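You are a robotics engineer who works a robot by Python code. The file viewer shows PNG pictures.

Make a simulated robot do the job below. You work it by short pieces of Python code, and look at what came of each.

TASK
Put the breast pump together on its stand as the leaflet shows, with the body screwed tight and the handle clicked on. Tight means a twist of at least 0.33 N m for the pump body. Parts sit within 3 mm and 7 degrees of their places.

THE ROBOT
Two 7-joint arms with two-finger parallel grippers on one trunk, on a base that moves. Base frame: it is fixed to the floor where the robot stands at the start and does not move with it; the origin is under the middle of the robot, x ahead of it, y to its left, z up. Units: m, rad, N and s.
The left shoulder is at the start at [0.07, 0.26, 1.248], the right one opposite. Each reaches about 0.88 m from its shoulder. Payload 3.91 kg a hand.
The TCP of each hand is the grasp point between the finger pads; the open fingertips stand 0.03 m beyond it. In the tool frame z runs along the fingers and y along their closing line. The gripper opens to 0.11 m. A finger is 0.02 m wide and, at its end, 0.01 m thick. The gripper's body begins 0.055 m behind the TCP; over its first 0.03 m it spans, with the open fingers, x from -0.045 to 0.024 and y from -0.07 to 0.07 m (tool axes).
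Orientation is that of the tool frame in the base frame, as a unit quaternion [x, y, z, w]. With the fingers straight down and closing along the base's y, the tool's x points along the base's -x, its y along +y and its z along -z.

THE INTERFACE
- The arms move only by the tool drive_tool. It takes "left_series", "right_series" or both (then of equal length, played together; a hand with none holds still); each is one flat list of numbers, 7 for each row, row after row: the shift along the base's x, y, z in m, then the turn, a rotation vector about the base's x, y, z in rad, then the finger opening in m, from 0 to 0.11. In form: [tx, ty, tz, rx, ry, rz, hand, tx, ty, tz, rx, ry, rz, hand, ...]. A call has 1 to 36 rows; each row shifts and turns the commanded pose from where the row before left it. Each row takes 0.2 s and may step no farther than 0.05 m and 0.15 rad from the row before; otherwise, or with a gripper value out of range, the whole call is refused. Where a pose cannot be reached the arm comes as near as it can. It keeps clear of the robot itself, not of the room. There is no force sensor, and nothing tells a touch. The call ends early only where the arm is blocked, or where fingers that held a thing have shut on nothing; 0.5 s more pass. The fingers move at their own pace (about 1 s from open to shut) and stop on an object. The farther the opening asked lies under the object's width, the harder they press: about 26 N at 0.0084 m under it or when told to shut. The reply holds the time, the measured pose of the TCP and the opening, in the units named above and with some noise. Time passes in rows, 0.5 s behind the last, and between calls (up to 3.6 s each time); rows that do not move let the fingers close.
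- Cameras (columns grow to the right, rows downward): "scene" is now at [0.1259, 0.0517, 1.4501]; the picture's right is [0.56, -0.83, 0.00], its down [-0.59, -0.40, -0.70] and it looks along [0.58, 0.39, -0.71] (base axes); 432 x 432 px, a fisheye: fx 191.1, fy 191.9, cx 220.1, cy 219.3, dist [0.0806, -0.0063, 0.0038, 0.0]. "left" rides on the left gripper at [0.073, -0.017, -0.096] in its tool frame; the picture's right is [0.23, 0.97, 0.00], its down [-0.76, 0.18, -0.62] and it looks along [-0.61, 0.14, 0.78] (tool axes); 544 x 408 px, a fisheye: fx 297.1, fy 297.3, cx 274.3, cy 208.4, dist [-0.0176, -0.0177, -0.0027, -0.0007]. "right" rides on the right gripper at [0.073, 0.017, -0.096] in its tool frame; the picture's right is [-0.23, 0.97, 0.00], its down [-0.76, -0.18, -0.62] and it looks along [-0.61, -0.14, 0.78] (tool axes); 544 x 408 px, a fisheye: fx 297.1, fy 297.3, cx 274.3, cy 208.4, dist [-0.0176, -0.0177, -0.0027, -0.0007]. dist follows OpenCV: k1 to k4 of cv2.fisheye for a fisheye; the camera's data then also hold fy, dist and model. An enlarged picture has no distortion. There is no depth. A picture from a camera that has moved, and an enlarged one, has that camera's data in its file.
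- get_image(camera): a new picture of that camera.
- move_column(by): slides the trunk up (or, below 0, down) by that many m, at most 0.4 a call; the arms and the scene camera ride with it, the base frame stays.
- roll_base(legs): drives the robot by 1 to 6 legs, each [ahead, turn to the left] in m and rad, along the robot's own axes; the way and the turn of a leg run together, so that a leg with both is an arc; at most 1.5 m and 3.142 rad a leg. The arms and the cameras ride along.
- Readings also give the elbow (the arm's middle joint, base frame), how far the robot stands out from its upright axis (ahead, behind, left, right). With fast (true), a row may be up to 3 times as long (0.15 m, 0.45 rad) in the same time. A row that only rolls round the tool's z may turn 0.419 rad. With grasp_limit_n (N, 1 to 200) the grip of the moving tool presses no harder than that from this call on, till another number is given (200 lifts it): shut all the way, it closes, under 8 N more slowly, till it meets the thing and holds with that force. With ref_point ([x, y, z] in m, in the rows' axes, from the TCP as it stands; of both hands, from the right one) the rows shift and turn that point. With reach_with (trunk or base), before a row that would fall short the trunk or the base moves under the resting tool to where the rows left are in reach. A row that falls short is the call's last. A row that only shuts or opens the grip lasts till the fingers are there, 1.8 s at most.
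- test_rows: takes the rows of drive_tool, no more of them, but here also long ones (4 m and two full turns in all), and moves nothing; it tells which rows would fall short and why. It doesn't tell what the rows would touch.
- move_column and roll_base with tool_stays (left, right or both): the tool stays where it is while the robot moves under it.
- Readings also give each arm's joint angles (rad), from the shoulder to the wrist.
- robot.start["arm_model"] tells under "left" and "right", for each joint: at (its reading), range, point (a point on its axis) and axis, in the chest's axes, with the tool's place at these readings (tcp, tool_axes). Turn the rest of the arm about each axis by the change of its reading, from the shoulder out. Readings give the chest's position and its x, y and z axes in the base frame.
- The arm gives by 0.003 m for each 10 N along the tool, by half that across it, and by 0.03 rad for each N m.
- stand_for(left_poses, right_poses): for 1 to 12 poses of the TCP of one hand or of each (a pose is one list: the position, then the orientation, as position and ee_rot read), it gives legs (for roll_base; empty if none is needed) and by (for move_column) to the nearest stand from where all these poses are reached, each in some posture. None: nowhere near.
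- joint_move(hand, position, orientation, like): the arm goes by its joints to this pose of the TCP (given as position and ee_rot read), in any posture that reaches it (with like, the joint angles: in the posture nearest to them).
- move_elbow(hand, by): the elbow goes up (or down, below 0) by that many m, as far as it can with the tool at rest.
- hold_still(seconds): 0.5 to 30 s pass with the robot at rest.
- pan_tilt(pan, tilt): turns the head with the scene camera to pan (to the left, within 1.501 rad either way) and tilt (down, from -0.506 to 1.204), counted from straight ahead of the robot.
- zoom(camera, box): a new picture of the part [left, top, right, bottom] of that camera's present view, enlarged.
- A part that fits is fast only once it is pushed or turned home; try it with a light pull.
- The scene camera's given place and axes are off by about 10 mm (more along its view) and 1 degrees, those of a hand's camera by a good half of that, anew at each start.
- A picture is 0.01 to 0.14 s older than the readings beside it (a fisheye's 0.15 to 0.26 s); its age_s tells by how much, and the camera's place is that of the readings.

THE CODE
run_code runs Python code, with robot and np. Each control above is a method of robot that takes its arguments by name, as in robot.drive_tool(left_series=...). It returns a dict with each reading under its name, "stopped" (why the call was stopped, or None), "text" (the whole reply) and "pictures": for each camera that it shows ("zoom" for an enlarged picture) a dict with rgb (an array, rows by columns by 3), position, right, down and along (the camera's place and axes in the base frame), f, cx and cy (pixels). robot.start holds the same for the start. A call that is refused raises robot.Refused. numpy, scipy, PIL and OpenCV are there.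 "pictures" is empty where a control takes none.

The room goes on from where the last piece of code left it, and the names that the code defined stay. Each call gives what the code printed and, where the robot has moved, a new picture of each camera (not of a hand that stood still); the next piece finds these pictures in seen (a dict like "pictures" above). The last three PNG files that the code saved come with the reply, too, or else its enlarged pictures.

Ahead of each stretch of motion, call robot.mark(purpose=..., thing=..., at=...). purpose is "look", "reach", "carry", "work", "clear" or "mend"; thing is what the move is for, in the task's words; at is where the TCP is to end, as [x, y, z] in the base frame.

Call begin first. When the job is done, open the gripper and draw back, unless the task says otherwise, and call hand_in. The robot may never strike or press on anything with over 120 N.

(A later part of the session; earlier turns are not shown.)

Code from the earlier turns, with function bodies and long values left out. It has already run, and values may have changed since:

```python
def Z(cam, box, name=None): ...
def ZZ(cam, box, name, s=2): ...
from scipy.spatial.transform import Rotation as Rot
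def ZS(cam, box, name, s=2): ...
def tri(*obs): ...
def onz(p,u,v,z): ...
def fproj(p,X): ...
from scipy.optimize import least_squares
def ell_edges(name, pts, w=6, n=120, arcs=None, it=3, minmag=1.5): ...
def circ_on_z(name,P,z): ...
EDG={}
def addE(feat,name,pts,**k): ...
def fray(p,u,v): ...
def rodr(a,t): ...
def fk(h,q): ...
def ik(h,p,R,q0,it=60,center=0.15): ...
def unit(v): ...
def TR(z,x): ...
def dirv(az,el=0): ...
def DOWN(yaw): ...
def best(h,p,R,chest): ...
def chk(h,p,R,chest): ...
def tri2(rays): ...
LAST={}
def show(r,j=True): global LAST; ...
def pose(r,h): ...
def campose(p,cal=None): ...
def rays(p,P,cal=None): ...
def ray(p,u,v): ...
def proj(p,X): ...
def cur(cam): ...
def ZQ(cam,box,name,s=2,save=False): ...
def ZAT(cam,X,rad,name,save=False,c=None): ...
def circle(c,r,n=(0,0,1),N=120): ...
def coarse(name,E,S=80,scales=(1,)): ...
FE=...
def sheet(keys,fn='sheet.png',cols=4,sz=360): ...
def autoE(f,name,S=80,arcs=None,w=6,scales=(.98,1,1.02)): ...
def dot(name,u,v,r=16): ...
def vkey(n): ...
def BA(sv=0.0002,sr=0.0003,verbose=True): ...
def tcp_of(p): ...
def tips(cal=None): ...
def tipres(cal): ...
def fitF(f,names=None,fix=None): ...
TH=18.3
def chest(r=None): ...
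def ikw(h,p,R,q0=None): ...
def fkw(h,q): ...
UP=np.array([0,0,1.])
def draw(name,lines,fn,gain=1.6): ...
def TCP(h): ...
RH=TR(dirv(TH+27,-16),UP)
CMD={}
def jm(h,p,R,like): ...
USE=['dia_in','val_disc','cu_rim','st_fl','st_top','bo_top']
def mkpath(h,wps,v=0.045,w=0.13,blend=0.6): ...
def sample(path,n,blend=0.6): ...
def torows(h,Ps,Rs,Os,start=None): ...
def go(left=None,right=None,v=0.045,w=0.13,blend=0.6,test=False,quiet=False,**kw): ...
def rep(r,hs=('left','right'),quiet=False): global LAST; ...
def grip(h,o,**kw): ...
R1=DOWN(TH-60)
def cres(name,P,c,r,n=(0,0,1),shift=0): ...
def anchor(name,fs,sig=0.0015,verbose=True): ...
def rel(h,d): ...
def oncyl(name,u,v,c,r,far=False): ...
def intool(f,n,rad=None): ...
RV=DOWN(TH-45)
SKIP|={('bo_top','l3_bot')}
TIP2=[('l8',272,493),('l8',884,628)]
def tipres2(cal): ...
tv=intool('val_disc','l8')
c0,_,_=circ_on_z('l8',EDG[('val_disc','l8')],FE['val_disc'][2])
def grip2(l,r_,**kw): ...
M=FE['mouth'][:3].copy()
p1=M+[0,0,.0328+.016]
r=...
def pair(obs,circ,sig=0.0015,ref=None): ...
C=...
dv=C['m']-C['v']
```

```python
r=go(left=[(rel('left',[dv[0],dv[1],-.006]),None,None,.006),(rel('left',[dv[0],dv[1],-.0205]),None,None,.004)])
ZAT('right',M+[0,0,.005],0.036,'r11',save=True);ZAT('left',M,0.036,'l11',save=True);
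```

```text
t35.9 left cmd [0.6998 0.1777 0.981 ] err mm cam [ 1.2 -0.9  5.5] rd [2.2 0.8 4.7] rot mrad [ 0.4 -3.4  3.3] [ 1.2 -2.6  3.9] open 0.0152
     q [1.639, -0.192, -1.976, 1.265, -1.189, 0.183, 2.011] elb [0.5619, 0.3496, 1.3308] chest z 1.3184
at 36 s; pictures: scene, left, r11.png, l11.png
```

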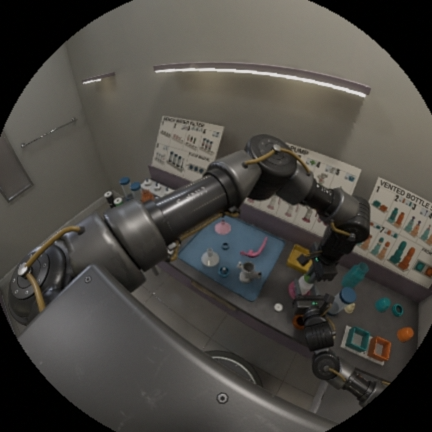

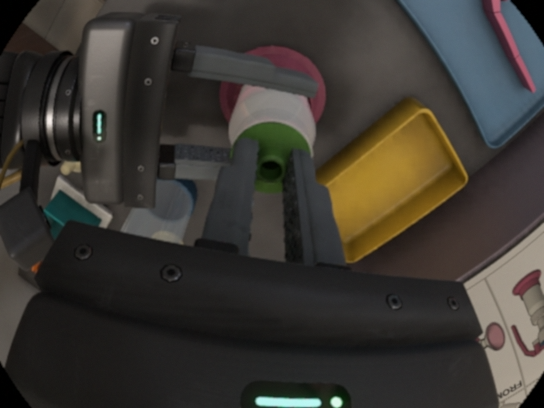

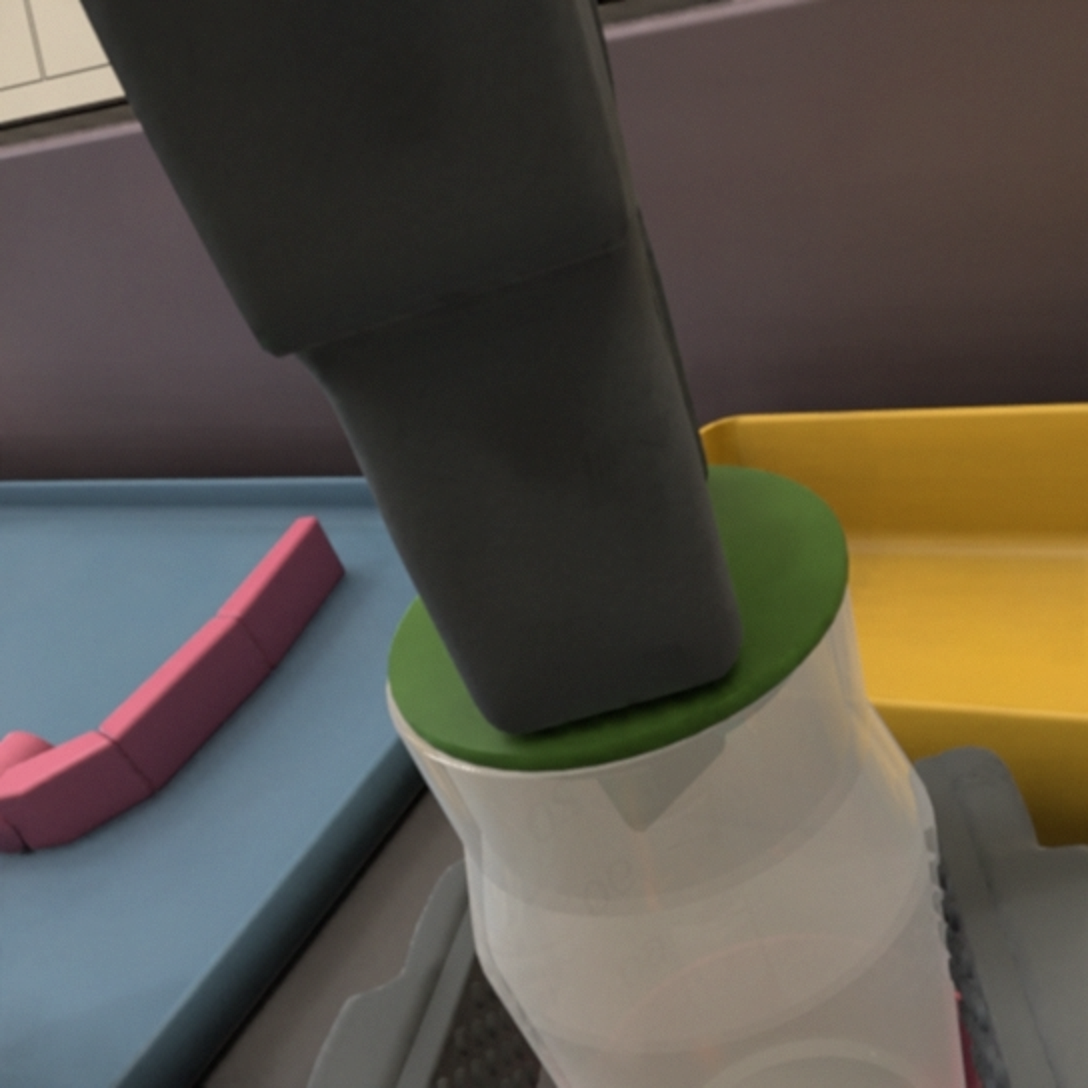

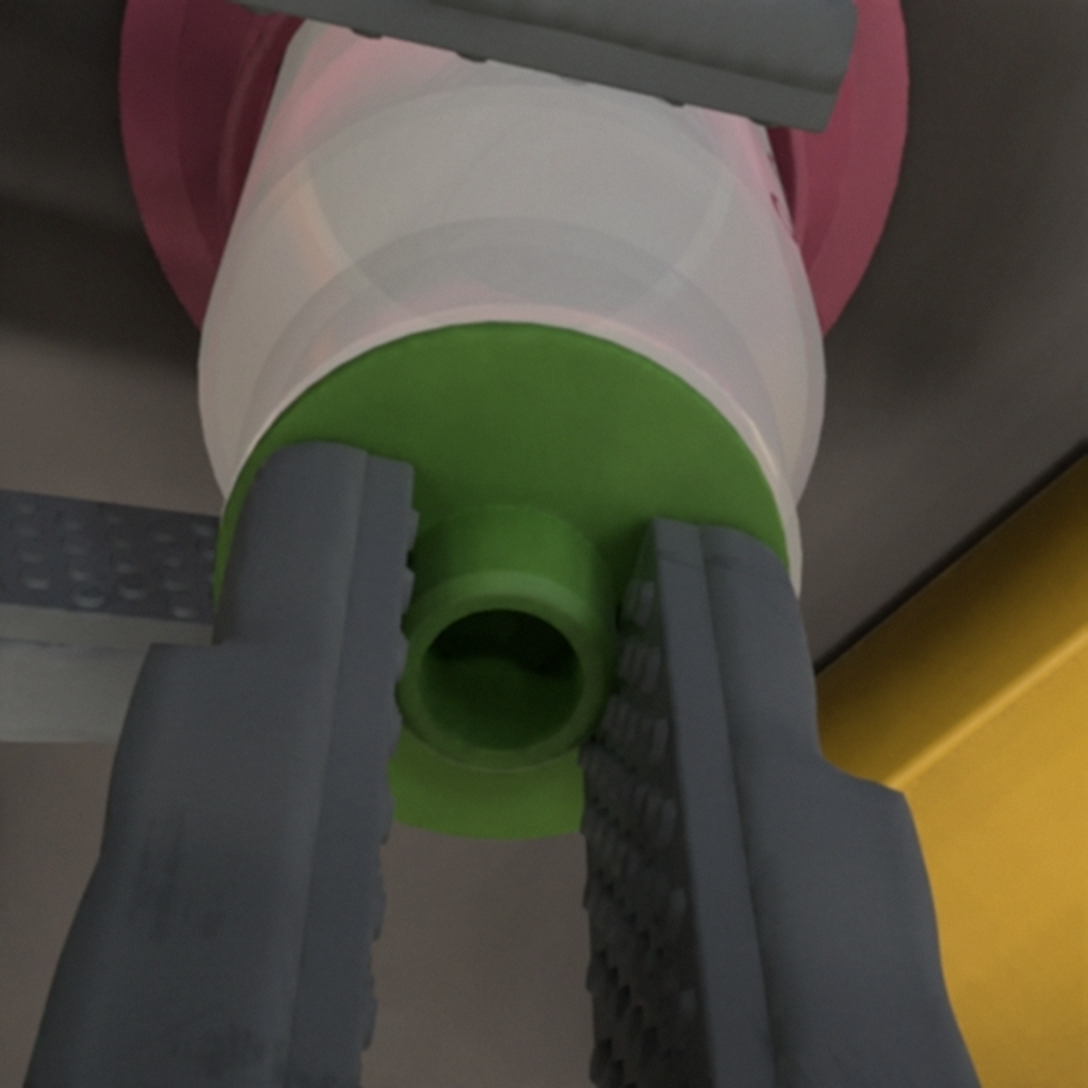

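```python
keys=[]
addE('cup','R4',[(450,700),(590,808),(720,760),(640,508),(500,578),(500,783)],arcs=[(70,340)],w=5)
addE('cup','l2_body',[(438,610),(500,562),(640,612),(735,745),(670,795),(520,738)],w=5)
addE('cup','S2',[(428,378),(520,314),(615,378),(522,440),(455,333),(590,420)],w=3)
addE('cup','L3',[(440,665),(335,740),(222,705),(330,537),(400,585),(410,720)],arcs=[(225,85)],w=4)
FE['cup']=np.array([.585,.352,.935,.021]); 
addE('port','r2_body',[(733,560),(830,491),(948,595),(860,661),(765,625),(915,530)],w=5)
addE('port','R4',[(166,635),(200,595),(270,640),(303,722),(275,752),(200,712)],w=4)
addE('port','S2',[(686,445),(698,430),(727,455),(743,510),(730,530),(700,505)],w=3)
sheet([k for k in EDG if k[0] in('cup','port')])
USE+=['cup']; BA(sv=.001,sr=.001,verbose=False)
# anchor on the cup, then port & pin
addE('cup','r2_body',[(280,500),(320,528),(470,475),(580,350),(545,316),(380,380)],w=5)
for n in ('R4','l2_body','S2','L3','r2_body'): anchor(n,['cup'])
pin=tri(('L3',464,622),('S2',383,345),('l2_body',671,621),('r2_body',229,381)); print('pin',pin,pin[0]-FE['cup'][:3],np.linalg.norm((pin[0]-FE['cup'][:3])[:2]),np.degrees(np.arctan2(*(pin[0]-FE['cup'][:3])[[1,0]])))
s=least_squares(lambda x:np.concatenate([cres(n,EDG[('port',n)],x[:3],x[3],dirv(x[4],x[5])) for n in ('r2_body','R4','S2')])*1000,[.61,.315,.91,.013,-55,35],x_scale=[.001]*4+[1,1]); print(s.x,np.sqrt((s.fun**2).mean()))
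d=s.x[:3]-FE['cup'][:3]; print(d,np.linalg.norm(d[:2]),np.degrees(np.arctan2(d[1],d[0])))
print('lug',tri(('L3',535,508),('S2',352,414),('l2_body',757,528))[0]-FE['cup'][:3])
print('cup cyl bottom',oncyl('r2_body',660,620,FE['cup'],.0205)-FE['cup'][:3],'collar',oncyl('r2_body',900,885,FE['cup'],.0245)-FE['cup'][:3],oncyl('r2_body',830,828,FE['cup'],.0245)-FE['cup'][:3])
```

```text
left [ 1.4  3.3 -2.3 -2.2  1.9 -1.9] +- [0.2 0.3 0.6 1.5 1.3 1.4]
right [ 3.1  6.5  1.3 -2.   1.4  2. ] +- [0.3 0.3 0.6 1.7 1.3 1.4]
scene [-2.5 -1.2  6.3 -8.2 12.2 11.4] +- [1.7 1.7 1.2 2.1 2.  1.8]
bo_top [0.5451 0.6046 0.9531 0.0208] [0.6 0.5 0.8 0.1]
cu_rim [0.6739 0.6034 0.855  0.0368] [0.8 0.6 0.9 0.1]
cup [0.5847 0.3538 0.9364 0.0215] [0.6 0.5 0.7 0.1]
dia_in [0.5306 0.4205 0.8744 0.017 ] [0.6 0.4 0.8 0. ]
st_fl [0.7034 0.1796 0.8526 0.0428] [0.8 0.6 0.9 0.1]
st_top [0.7034 0.1797 0.8775 0.0293] [0.8 0.6 0.8 0.1]
val_disc [0.6141 0.5135 0.8765 0.0206] [0.6 0.5 0.8 0.1]
w1 [0.5886 0.1911 0.8613] [0.7 0.5 0.8]
cost 40.55834667044388
R4 camera shift mm [-0.82  0.04  1.26] rms 0.05
l2_body camera shift mm [-0.66  0.14 -0.6 ] rms 0.03
S2 camera shift mm [ 0.19 -0.05 -0.36] rms 0.07
L3 camera shift mm [ 0.19  0.39 -1.14] rms 0.05
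r2_body camera shift mm [ 1.04 -0.96  0.02] rms 0.04
pin (array([0.5694, 0.382 , 0.9434]), array([0.    , 0.0002, 0.0002, 0.0001])) [-0.0153  0.0281  0.007 ] 0.03200477788007117 118.47396801660655
[  0.6062   0.3133   0.9068   0.0128 -62.9829  33.9661] 0.24273785372663012
[ 0.0215 -0.0405 -0.0296] 0.045906814173946715 -62.04294996541625
lug [-0.0235  0.0327 -0.012 ]
cup cyl bottom [-0.     -0.0205 -0.0292] collar [-0.007  -0.0235 -0.084 ] [-0.007  -0.0235 -0.0684]
at 36 s; pictures: sheet.png
```

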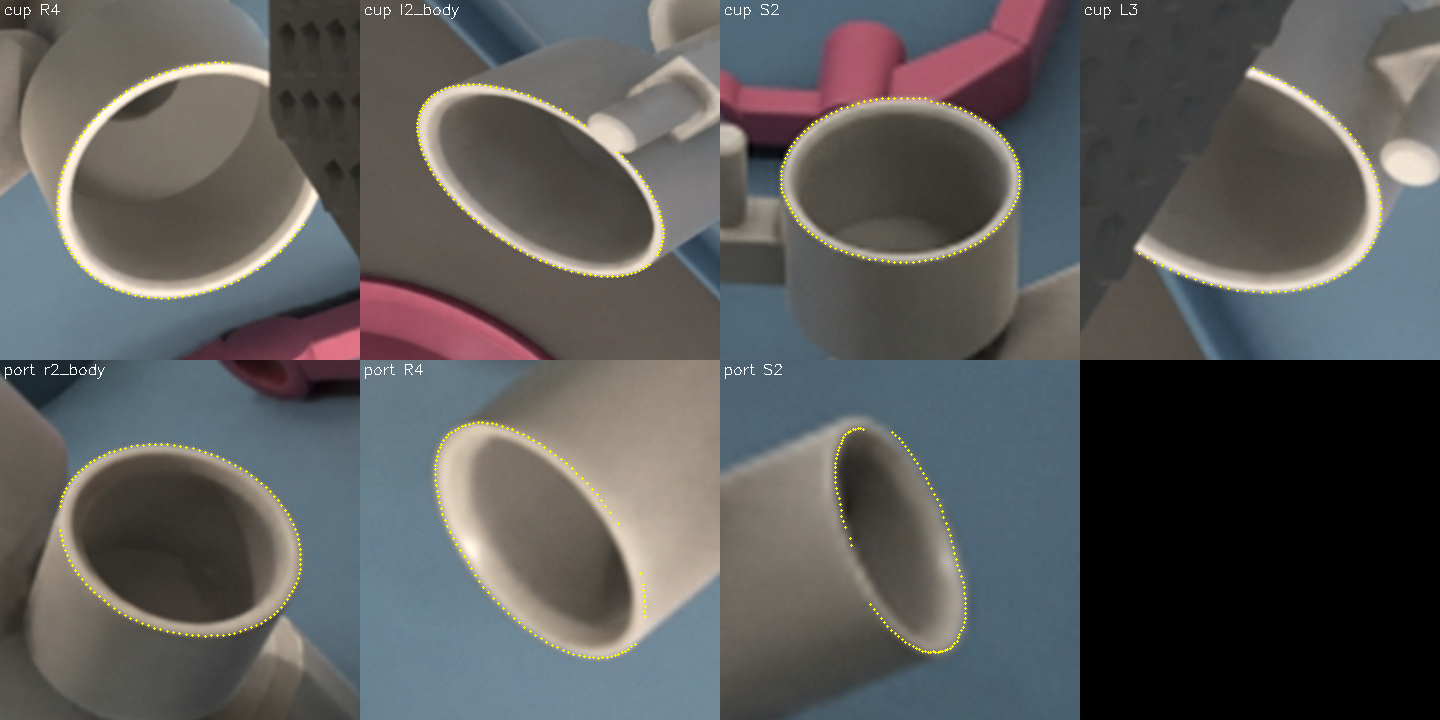

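```python
robot.mark(purpose='clear',thing='valve',at=rel('left',[0,0,.03]).tolist())
r=go(left=[(rel('left',[0,0,.005]),None,0.06,.004)],quiet=True,blend=0.3)
CUP=FE['cup'][:3].copy(); RBd=DOWN(-61.7)
robot.mark(purpose='reach',thing='pump body',at=(CUP+[0,0,.005]).tolist())
r=go(left=[(rel('left',[0,0,.035]),None,0.064,.025),(CUP+[0.012,-0.016,.08],RBd,None),(CUP+[0,0,.045],None,None,.025)])
ZAT('left',CUP,0.06,'l12',save=True);ZAT('right',M+[0,0,.005],0.036,'r12',save=True);
```

```text
t36.8 left cmd [0.6998 0.1777 0.986 ] err mm cam [ 1.2 -1.  -1.2] rd [ 0.8 -1.1 -0.4] rot mrad [ 4.6 -3.1  2.1] [ 1.2 -2.6  3.9] open 0.06
t39.1 left cmd [0.5847 0.3538 0.9814] err mm cam [ 3.2 -0.9 -3. ] rd [ 2.9 -2.2 -1.5] rot mrad [ 3.9 -0.9 -2.4] [ 4.5 -0.3  0.1] open 0.0641
     q [1.703, 0.337, -2.063, 1.932, -1.112, -0.037, 1.731] elb [0.4976, 0.5398, 1.3519] chest z 1.3187
at 39 s; pictures: scene, left, l12.png, r12.png
```

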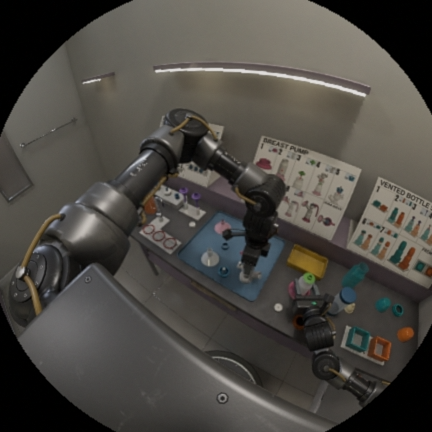

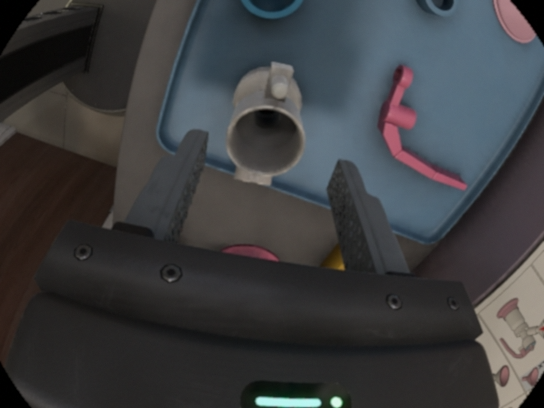

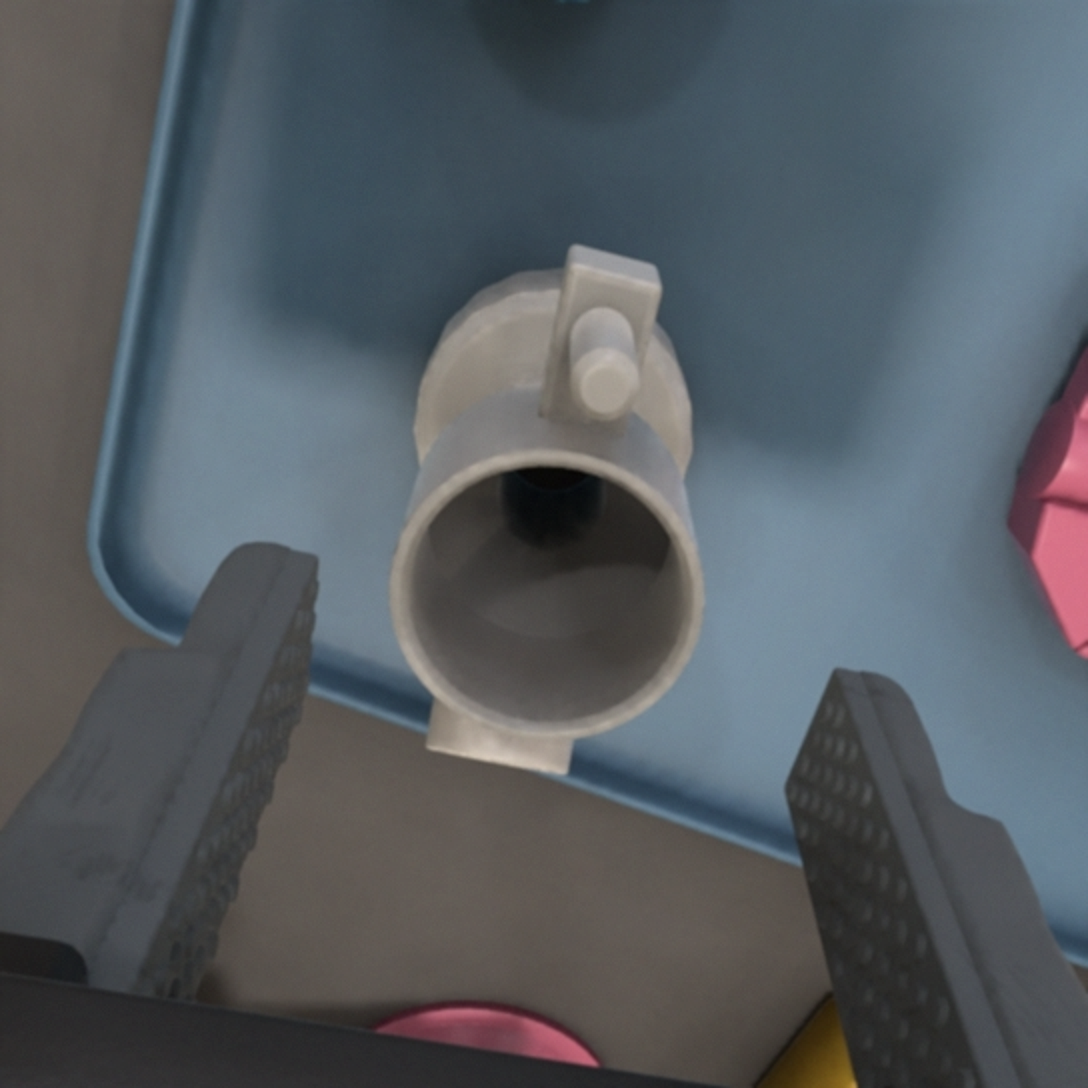

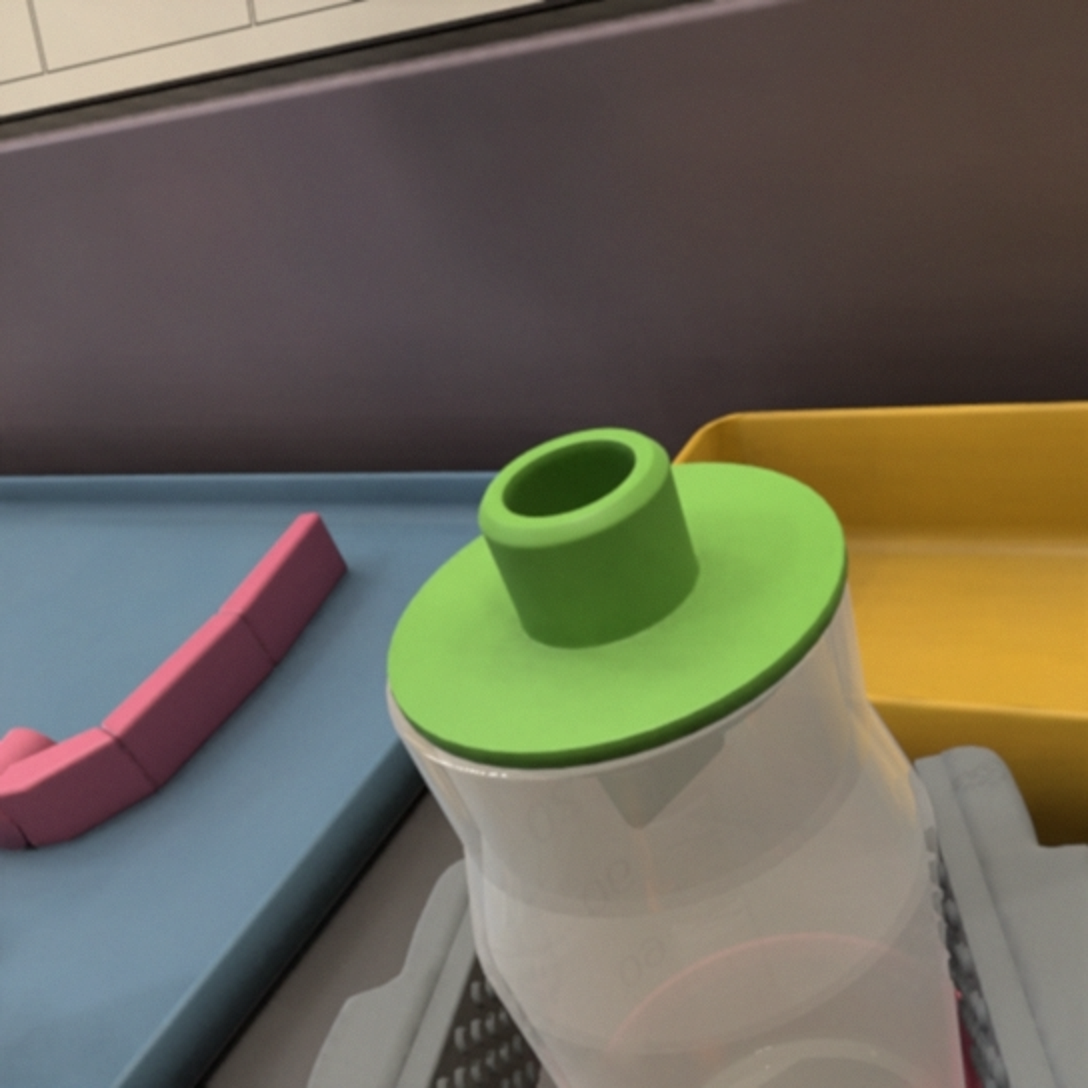

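```python
ZAT('left',[.722,.425,.86],0.07,'l12_han',save=True); ZAT('right',[.722,.425,.86],0.07,'r12_han')
addE('cup','l12',[(389,590),(545,449),(704,595),(550,738),(440,487),(660,497),(435,695),(660,697)],w=4)
tc=intool('cup','l12'); print(tc*1000)
Rfix=Rot.from_rotvec([-.003,.0005,0]).as_matrix()
r=go(left=[(rel('left',RBd@[tc[0],tc[1],.015]),None,None,.015),(rel('left',RBd@(tc-[0,0,.004])),None,0.056,.015)],quiet=True)
r=grip('left',0.0)
ZAT('left',CUP,0.04,'l13',save=True)
autoE('cup','l13',S=40,w=5,scales=(.98,1,1.02),arcs=[(330,210)]); SKIP.add(('cup','l13')); print(intool('cup','l13')*1000); sheet([('cup','l12'),('cup','l13')],cols=2)
```

```text
[ 2.7577 -3.831  43.7589]
t40.5 left cmd [0.58   0.3544 0.9416] err mm cam [ 1.9 -2.3  0.8] rd [ 1.3  0.9 -1.6] rot mrad [ 5.3 -2.2 -1.9] [ 4.5 -0.3  0.1] open 0.0562
t41.5 left cmd [0.58   0.3544 0.9416] err mm cam [ 2.2 -2.   0.9] rd [ 1.6  1.2 -1.5] rot mrad [ 5.2 -1.9 -1.7] [ 4.5 -0.3  0.1] open 0.0423
[-1.2167  0.0916  3.9307]
at 42 s; pictures: scene, left, l12_han.png, l13.png, sheet.png
```

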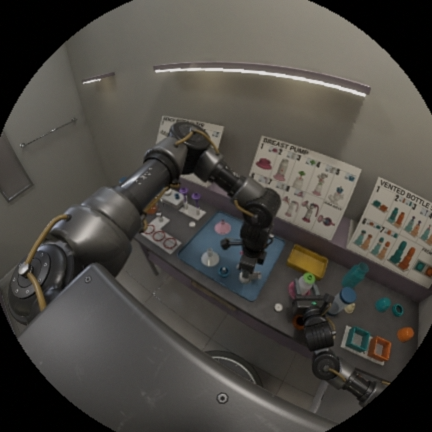

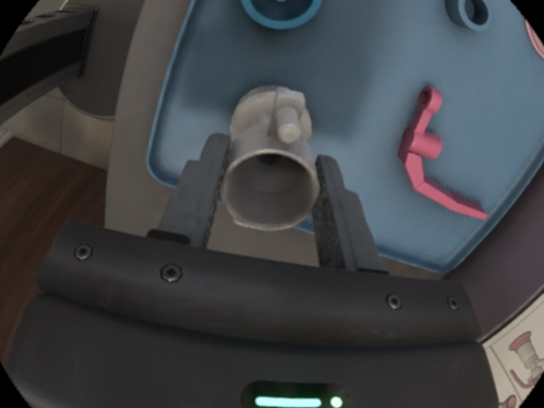

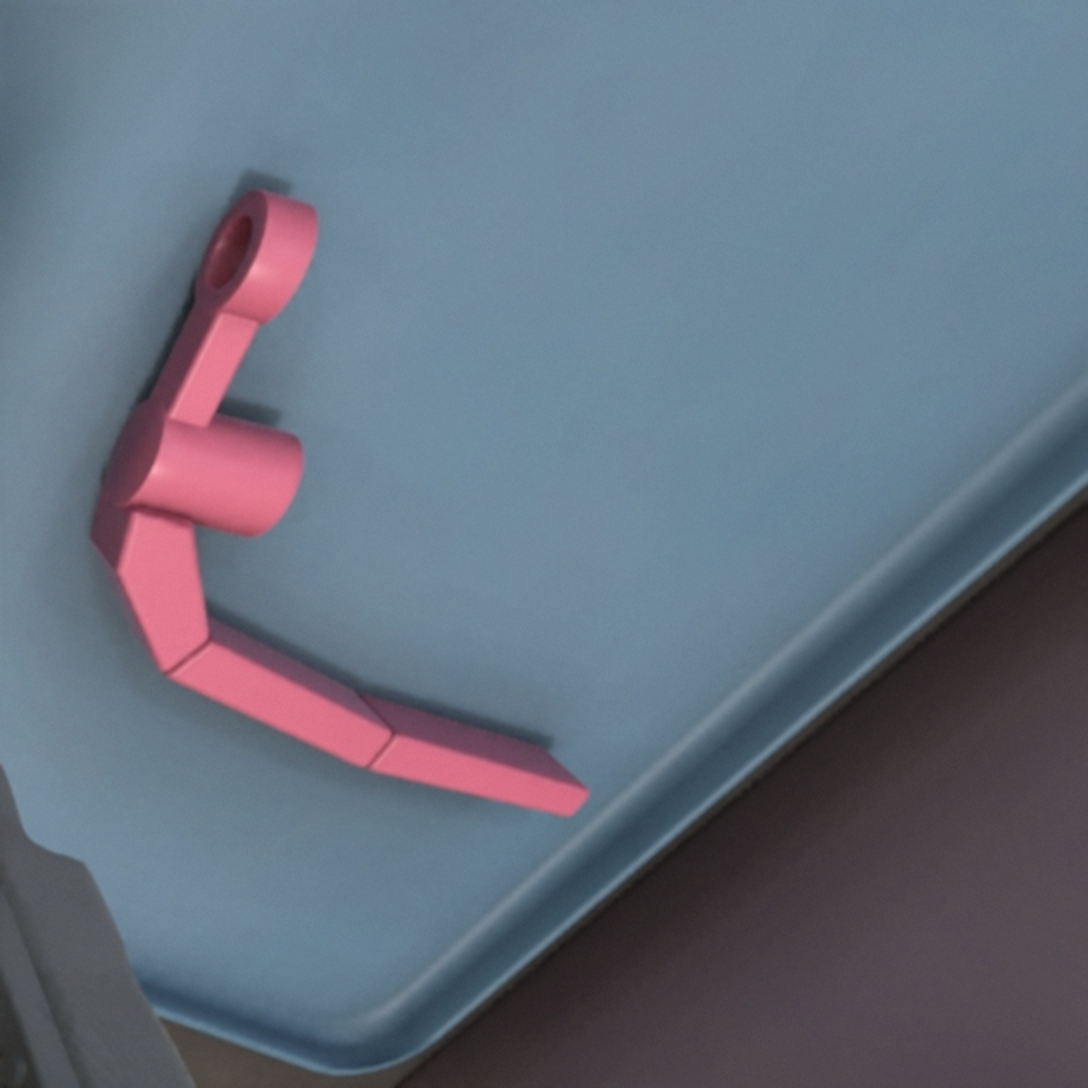

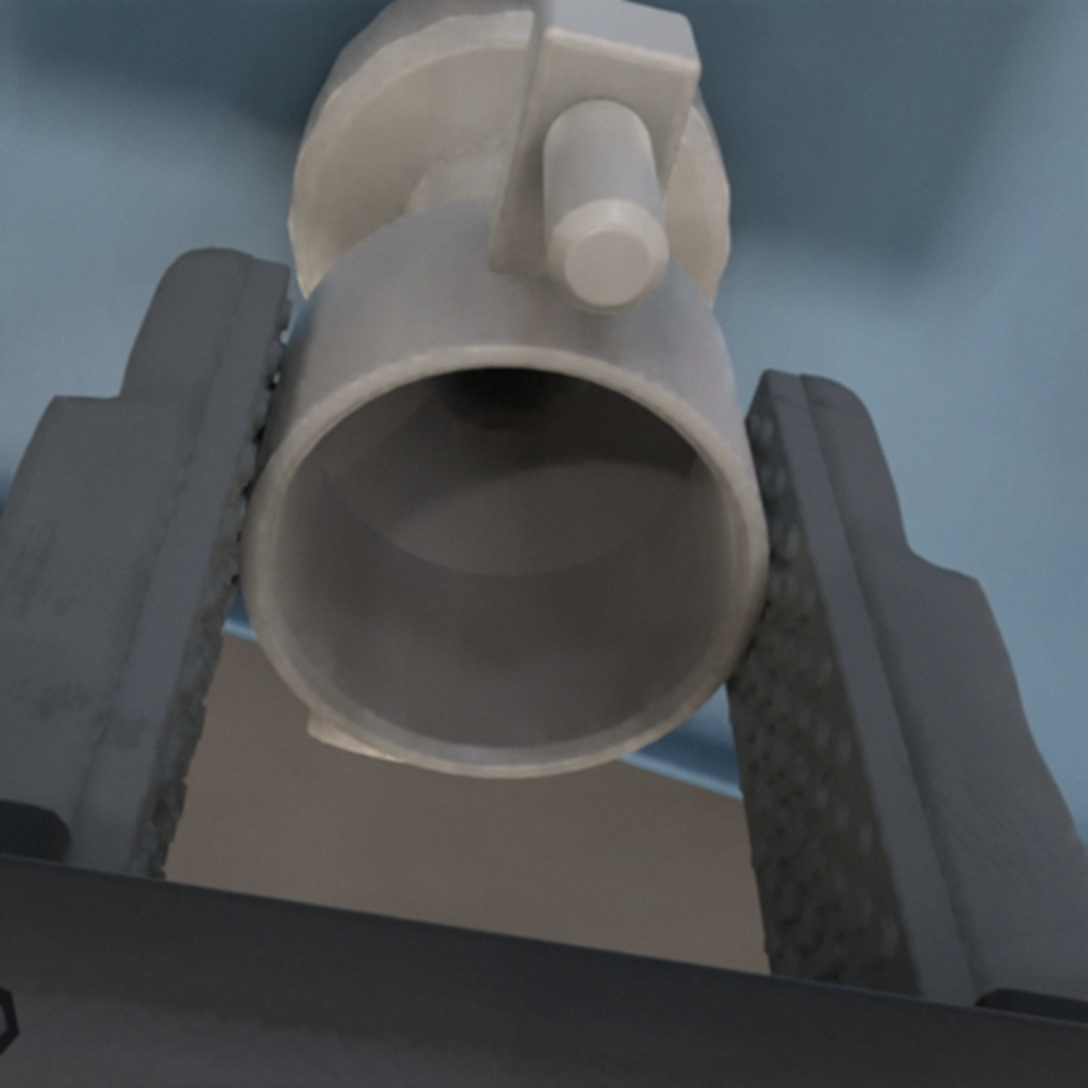

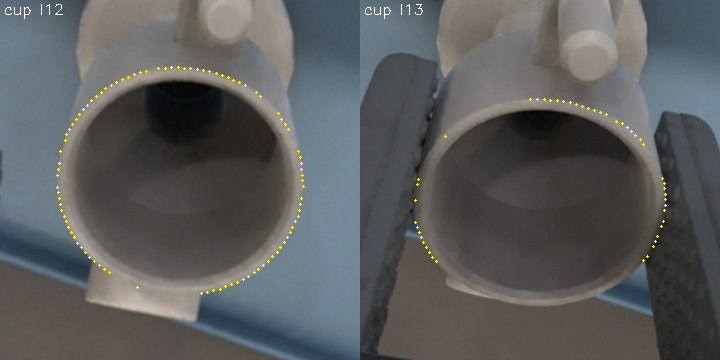

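```python
EDG[('cup','l13')]=np.array([(243,560),(290,440),(390,365),(500,345),(620,368),(720,440),(769,560),(720,690),(620,757),(510,779),(400,757),(290,690)],float)
tc=intool('cup','l13'); print(tc*1000)
M=np.array([.7016,.1793,.9527]); R2=DOWN(TH-25); p1=M+[0,0,.087+.010]
print(ikw('left',p1,R2,LAST['left_joint angles']))
robot.mark(purpose='carry',thing='pump body',at=(M+[0,0,.078]).tolist())
r=go(left=[(rel('left',[0.005,-.005,.08]),None,None,.035),([.645,.27,1.075],DOWN(TH-50),None),(p1+[0,0,.028],R2,None),(p1,None,None,.015)],w=.14)
ZAT('right',M+[0,0,.012],0.042,'r14',save=True);ZAT('left',M,0.045,'l14',save=True);ZAT('scene',M+[0,0,.01],0.05,'s14',save=True);
```

```text
[-1.3313  0.1862  3.9279]
(array([ 1.7395, -0.1601, -1.8813,  1.321 , -1.2826,  0.2439,  2.6275]), np.float64(5.133197032651102e-16), np.float64(0.18349779571344338))
t44.5 left cmd [0.7016 0.1793 1.0497] err mm cam [-0.3  0.6 -2.9] rd [ 0.3 -2.1 -1.8] rot mrad [-4.5 -1.9 -3. ] [-2.2 -3.9 -1.2] open 0.0423
     q [1.761, -0.171, -1.923, 1.328, -1.234, 0.272, 2.646] elb [0.5551, 0.3583, 1.3782] chest z 1.3182
at 45 s; pictures: scene, left, r14.png, l14.png, s14.png
```

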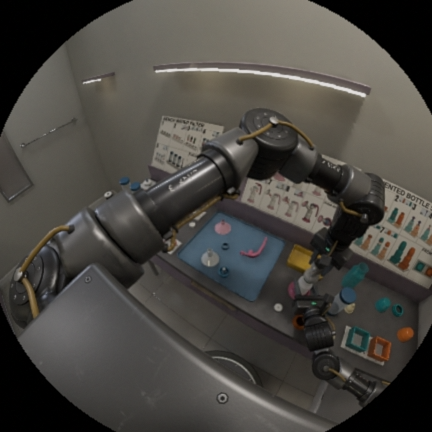

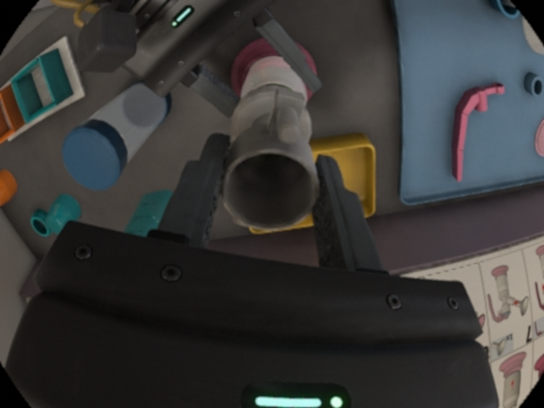

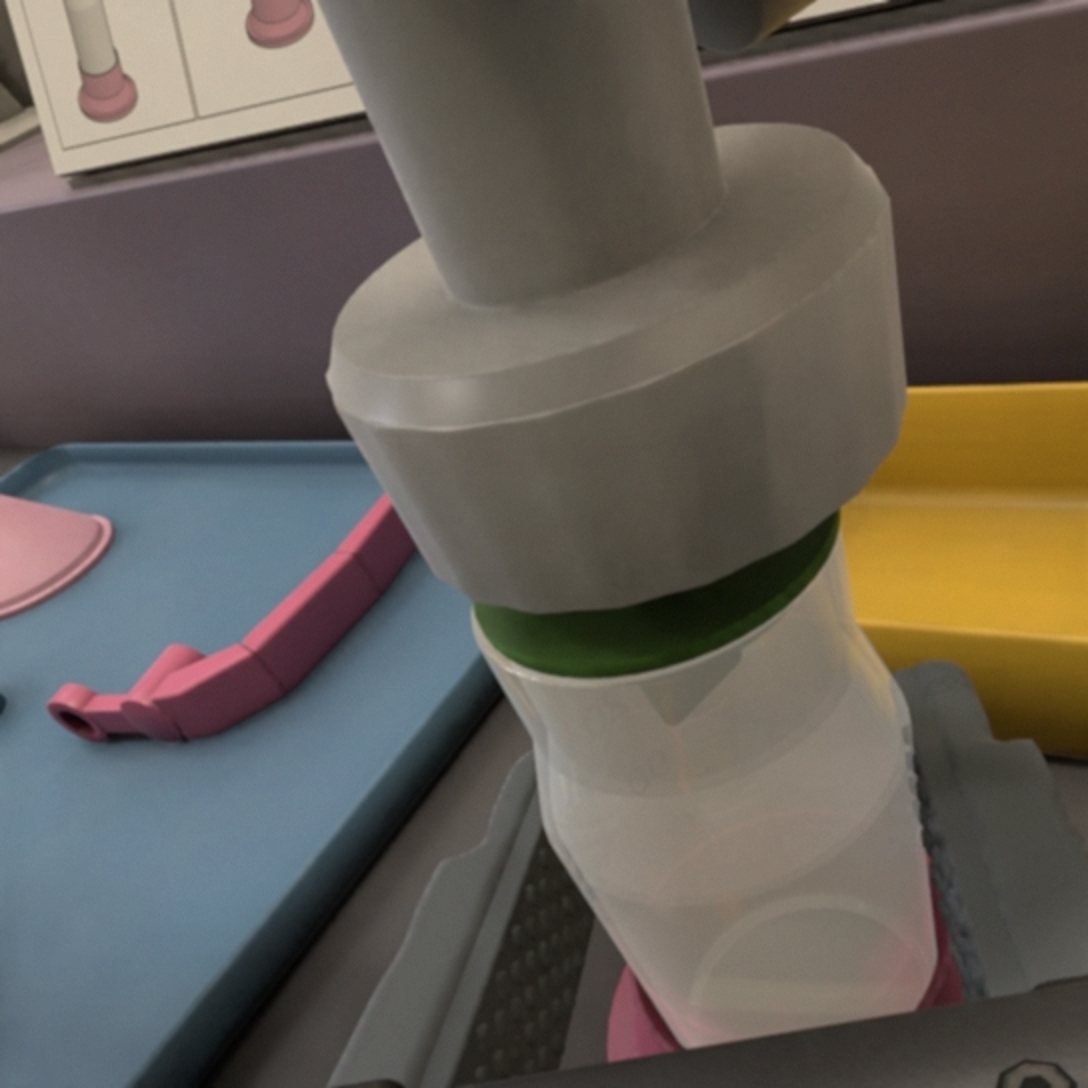

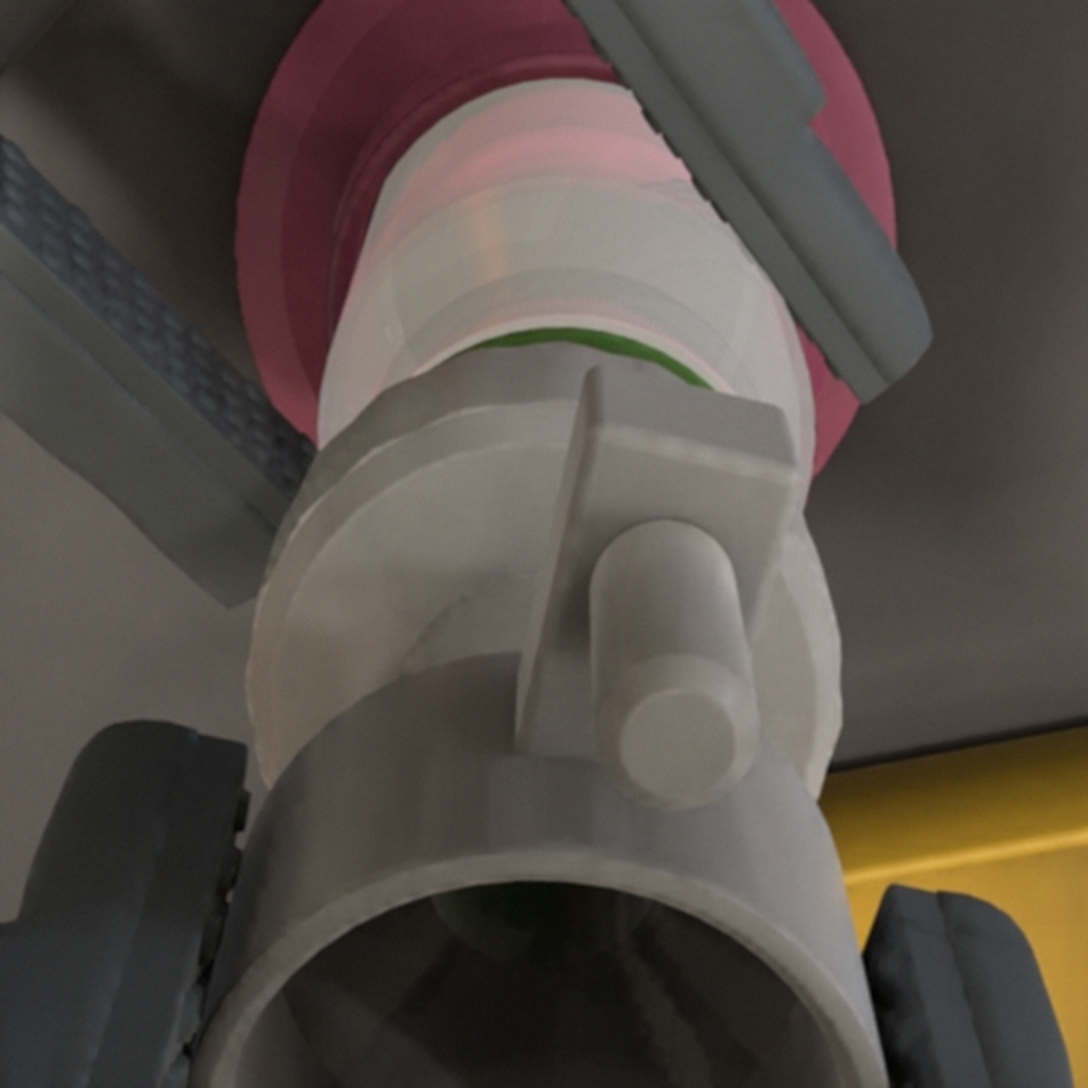

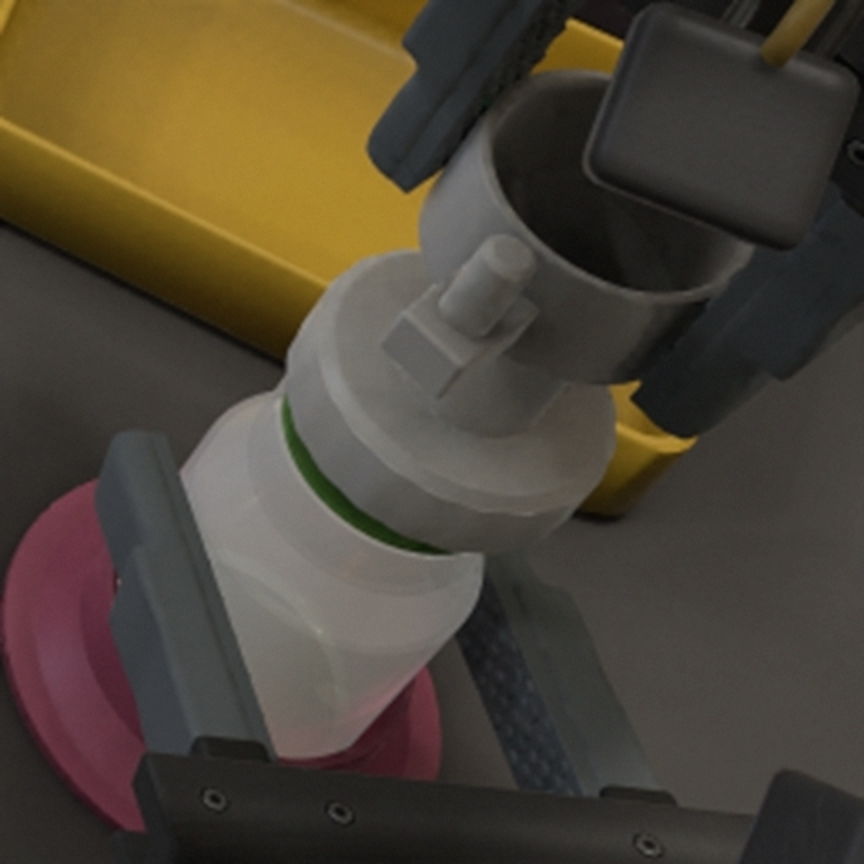

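```python
def pair(obs,circ,sig=0.0015,free=()):
    fs=list(circ); vs=sorted({k[1] for k in obs}); i1=3*len(fs); i2=i1+3*len(vs)
    def res(x):
        rad=lambda f:x[i2+list(free).index(f)] if f in free else circ[f][1]
        out=[cres(n,np.array(P,float),x[3*fs.index(f):][:3],rad(f),circ[f][2] if len(circ[f])>2 else UP,shift=x[i1+3*vs.index(n):][:3])/0.00015 for (f,n),P in obs.items()]
        return np.concatenate(out+[x[i1:i2]/sig])
    s=least_squares(res,np.r_[np.ravel([circ[f][0] for f in fs]),np.zeros(3*len(vs)),[circ[f][1] for f in free]],x_scale=.001,loss='soft_l1')
    C={f:s.x[3*i:3*i+3] for i,f in enumerate(fs)}; print(C,'radii',s.x[i2:],'rms %.2f'%(np.sqrt((s.fun**2).mean())*.15),'shifts',dict(zip(vs,(s.x[i1:i2].reshape(-1,3)*1000).round(1))))
    C['_shift']=dict(zip(vs,s.x[i1:i2].reshape(-1,3))); return C
C=pair({('m','r14'):[(471,615),(485,650),(520,675),(585,684),(680,668),(770,626),(825,572),(841,535)],
('m','l14'):[(440,356),(490,328),(560,314),(640,325),(700,358),(730,388)],
('m','s14'):[(277,400),(285,450),(320,505),(380,545),(450,560)],
('cb','r14'):[(443,580),(475,602),(535,613),(610,608),(700,586),(780,552),(855,497),(895,448),(906,405)],
('cb','l14'):[(322,446),(385,391),(470,349),(560,342),(650,364),(715,391)],
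('cb','s14'):[(286,390),(305,445),(350,500),(420,543),(490,553),(550,533)],
('ct','r14'):[(338,320),(375,270),(415,242),(345,362),(420,378),(520,366),(650,322),(770,260),(840,200),(852,152),(810,127),(740,124)],
('ct','l14'):[(270,680),(290,590),(350,510),(430,463),(540,442),(815,620),(818,720),(275,750)],
},{'m':[M,.0208],'cb':[M+[0,0,.008],.0245],'ct':[M+[0,0,.025],.0225]},free=('cb','ct'))
print((C['m']-C['cb'])*1000,(C['m']-C['ct'])*1000)
P,R=tcp_of('l14'); P=P+C['_shift']['l14']; print([R.T@(C[k]-P)*1000 for k in ('m','cb','ct')])
```

```text
{'m': array([0.699 , 0.1795, 0.9549]), 'cb': array([0.7027, 0.1785, 0.9639]), 'ct': array([0.7026, 0.1783, 0.9823])} radii [0.025  0.0226] rms 0.17 shifts {'l14': array([ 2. , -1. , -0.1]), 'r14': array([-1.7,  0.4,  0.8]), 's14': array([-0.1,  0.5, -0.6])}
[-3.7475  0.9686 -9.0021] [ -3.5752   1.1776 -27.4171]
[array([ 4.544 ,  0.4203, 91.7849]), array([ 0.6858, -0.1318, 82.7944]), array([ 0.7874, -0.4388, 64.3803])]
at 45 s; pictures: none, as the robot has not moved
```

```python
obs14={('m','r14'):[(471,615),(485,650),(520,675),(585,684),(680,668),(770,626),(825,572),(841,535)],
('m','l14'):[(440,356),(490,328),(560,314),(640,325),(700,358),(730,388)],
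('m','s14'):[(277,400),(285,450),(320,505),(380,545),(450,560)],
('cb','r14'):[(443,580),(475,602),(535,613),(610,608),(700,586),(780,552),(855,497),(895,448),(906,405)],
('cb','l14'):[(322,446),(385,391),(470,349),(560,342),(650,364),(715,391)],
('cb','s14'):[(286,390),(305,445),(350,500),(420,543),(490,553),(550,533)],
('ct','r14'):[(338,320),(375,270),(415,242),(345,362),(420,378),(520,366),(650,322),(770,260),(840,200),(852,152),(810,127),(740,124)],
('ct','l14'):[(270,680),(290,590),(350,510),(430,463),(540,442),(815,620),(818,720),(275,750)]}
C=pair(obs14,{'m':[M,.0213],'cb':[M+[0,0,.008],.0245],'ct':[M+[0,0,.025],.0225]},free=('cb','ct'))
print((C['m']-C['cb'])*1000,(C['m']-C['ct'])*1000)
P,R=tcp_of('l14'); P=P+C['_shift']['l14']; print([R.T@(C[k]-P)*1000 for k in ('m','cb','ct')])
ZAT('left',[.70,.18,.853],0.055,'l14s'); autoE('st_fl','l14s',S=50,w=4,scales=(.99,1,1.01)); SKIP.add(('st_fl','l14s')); print(intool('st_fl','l14s')*1000, R.T@UP)
print('pin',R.T@(tri(('l14',678,743),('s14',508,256))[0]-tcp_of('l14')[0]))
```

```text
{'m': array([0.7009, 0.1801, 0.9528]), 'cb': array([0.7045, 0.1791, 0.9618]), 'ct': array([0.7044, 0.1789, 0.9806])} radii [0.0254 0.023 ] rms 0.17 shifts {'l14': array([ 2.6, -0.5,  0.7]), 'r14': array([-0.9, -0.3, -0.5]), 's14': array([-0.6,  0.9, -0.1])}
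[-3.6666  0.9608 -9.0157] [ -3.5018   1.1794 -27.7946]
[array([ 3.3317,  0.6834, 94.68  ]), array([-0.4452,  0.1293, 85.6757]), array([-0.3532, -0.188 , 66.8977])]
[  3.511    0.5185 197.0752] [-0.0024 -0.0043 -1.    ]
pin [ 0.0354 -0.0021 -0.0143]
at 45 s; pictures: 228_zoom.png
```

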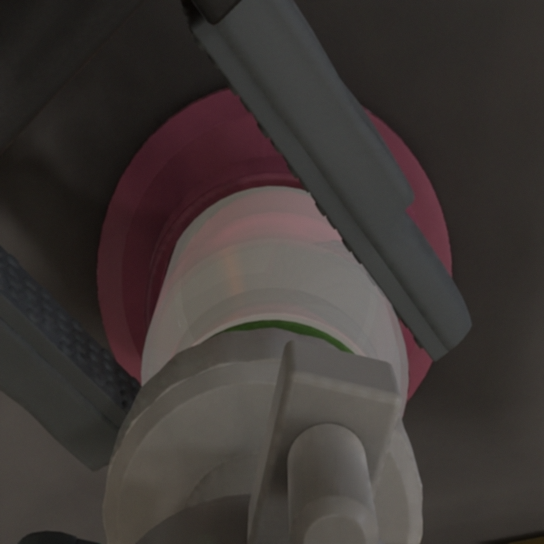

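```python
r=go(left=[(rel('left',[-.0036,.001,-.003]),None,None,.004),(rel('left',[-.0036,.001,-.018]),None,None,.004)])
ZAT('right',M+[0,0,.005],0.042,'r15',save=True);ZAT('left',M,0.045,'l15',save=True); rep(r,['right'])
```

```text
t46.1 left cmd [0.698  0.1803 1.0317] err mm cam [ 2.9 -1.   3.1] rd [ 3.1 -0.7  1.8] rot mrad [-5.1  0.8 -5.2] [-2.1 -1.9 -5.2] open 0.0423
     q [1.744, -0.169, -1.951, 1.335, -1.204, 0.262, 2.653] elb [0.5583, 0.3582, 1.3729] chest z 1.318
t46.1 right cmd [0.6926 0.1709 0.9153] err mm cam [-0.5  0.8 -1.8] rd [-1.4 -0.6 -1.5] rot mrad [ 2.4 -2.9 -0.7] [ 2.4 -3.1 -0.7] open 0.0503
     q [0.445, 0.473, -1.435, 1.84, 0.723, -0.565, -2.663] elb [0.5339, -0.2533, 1.0011] chest z 1.318
at 46 s; pictures: scene, left, r15.png, l15.png
```

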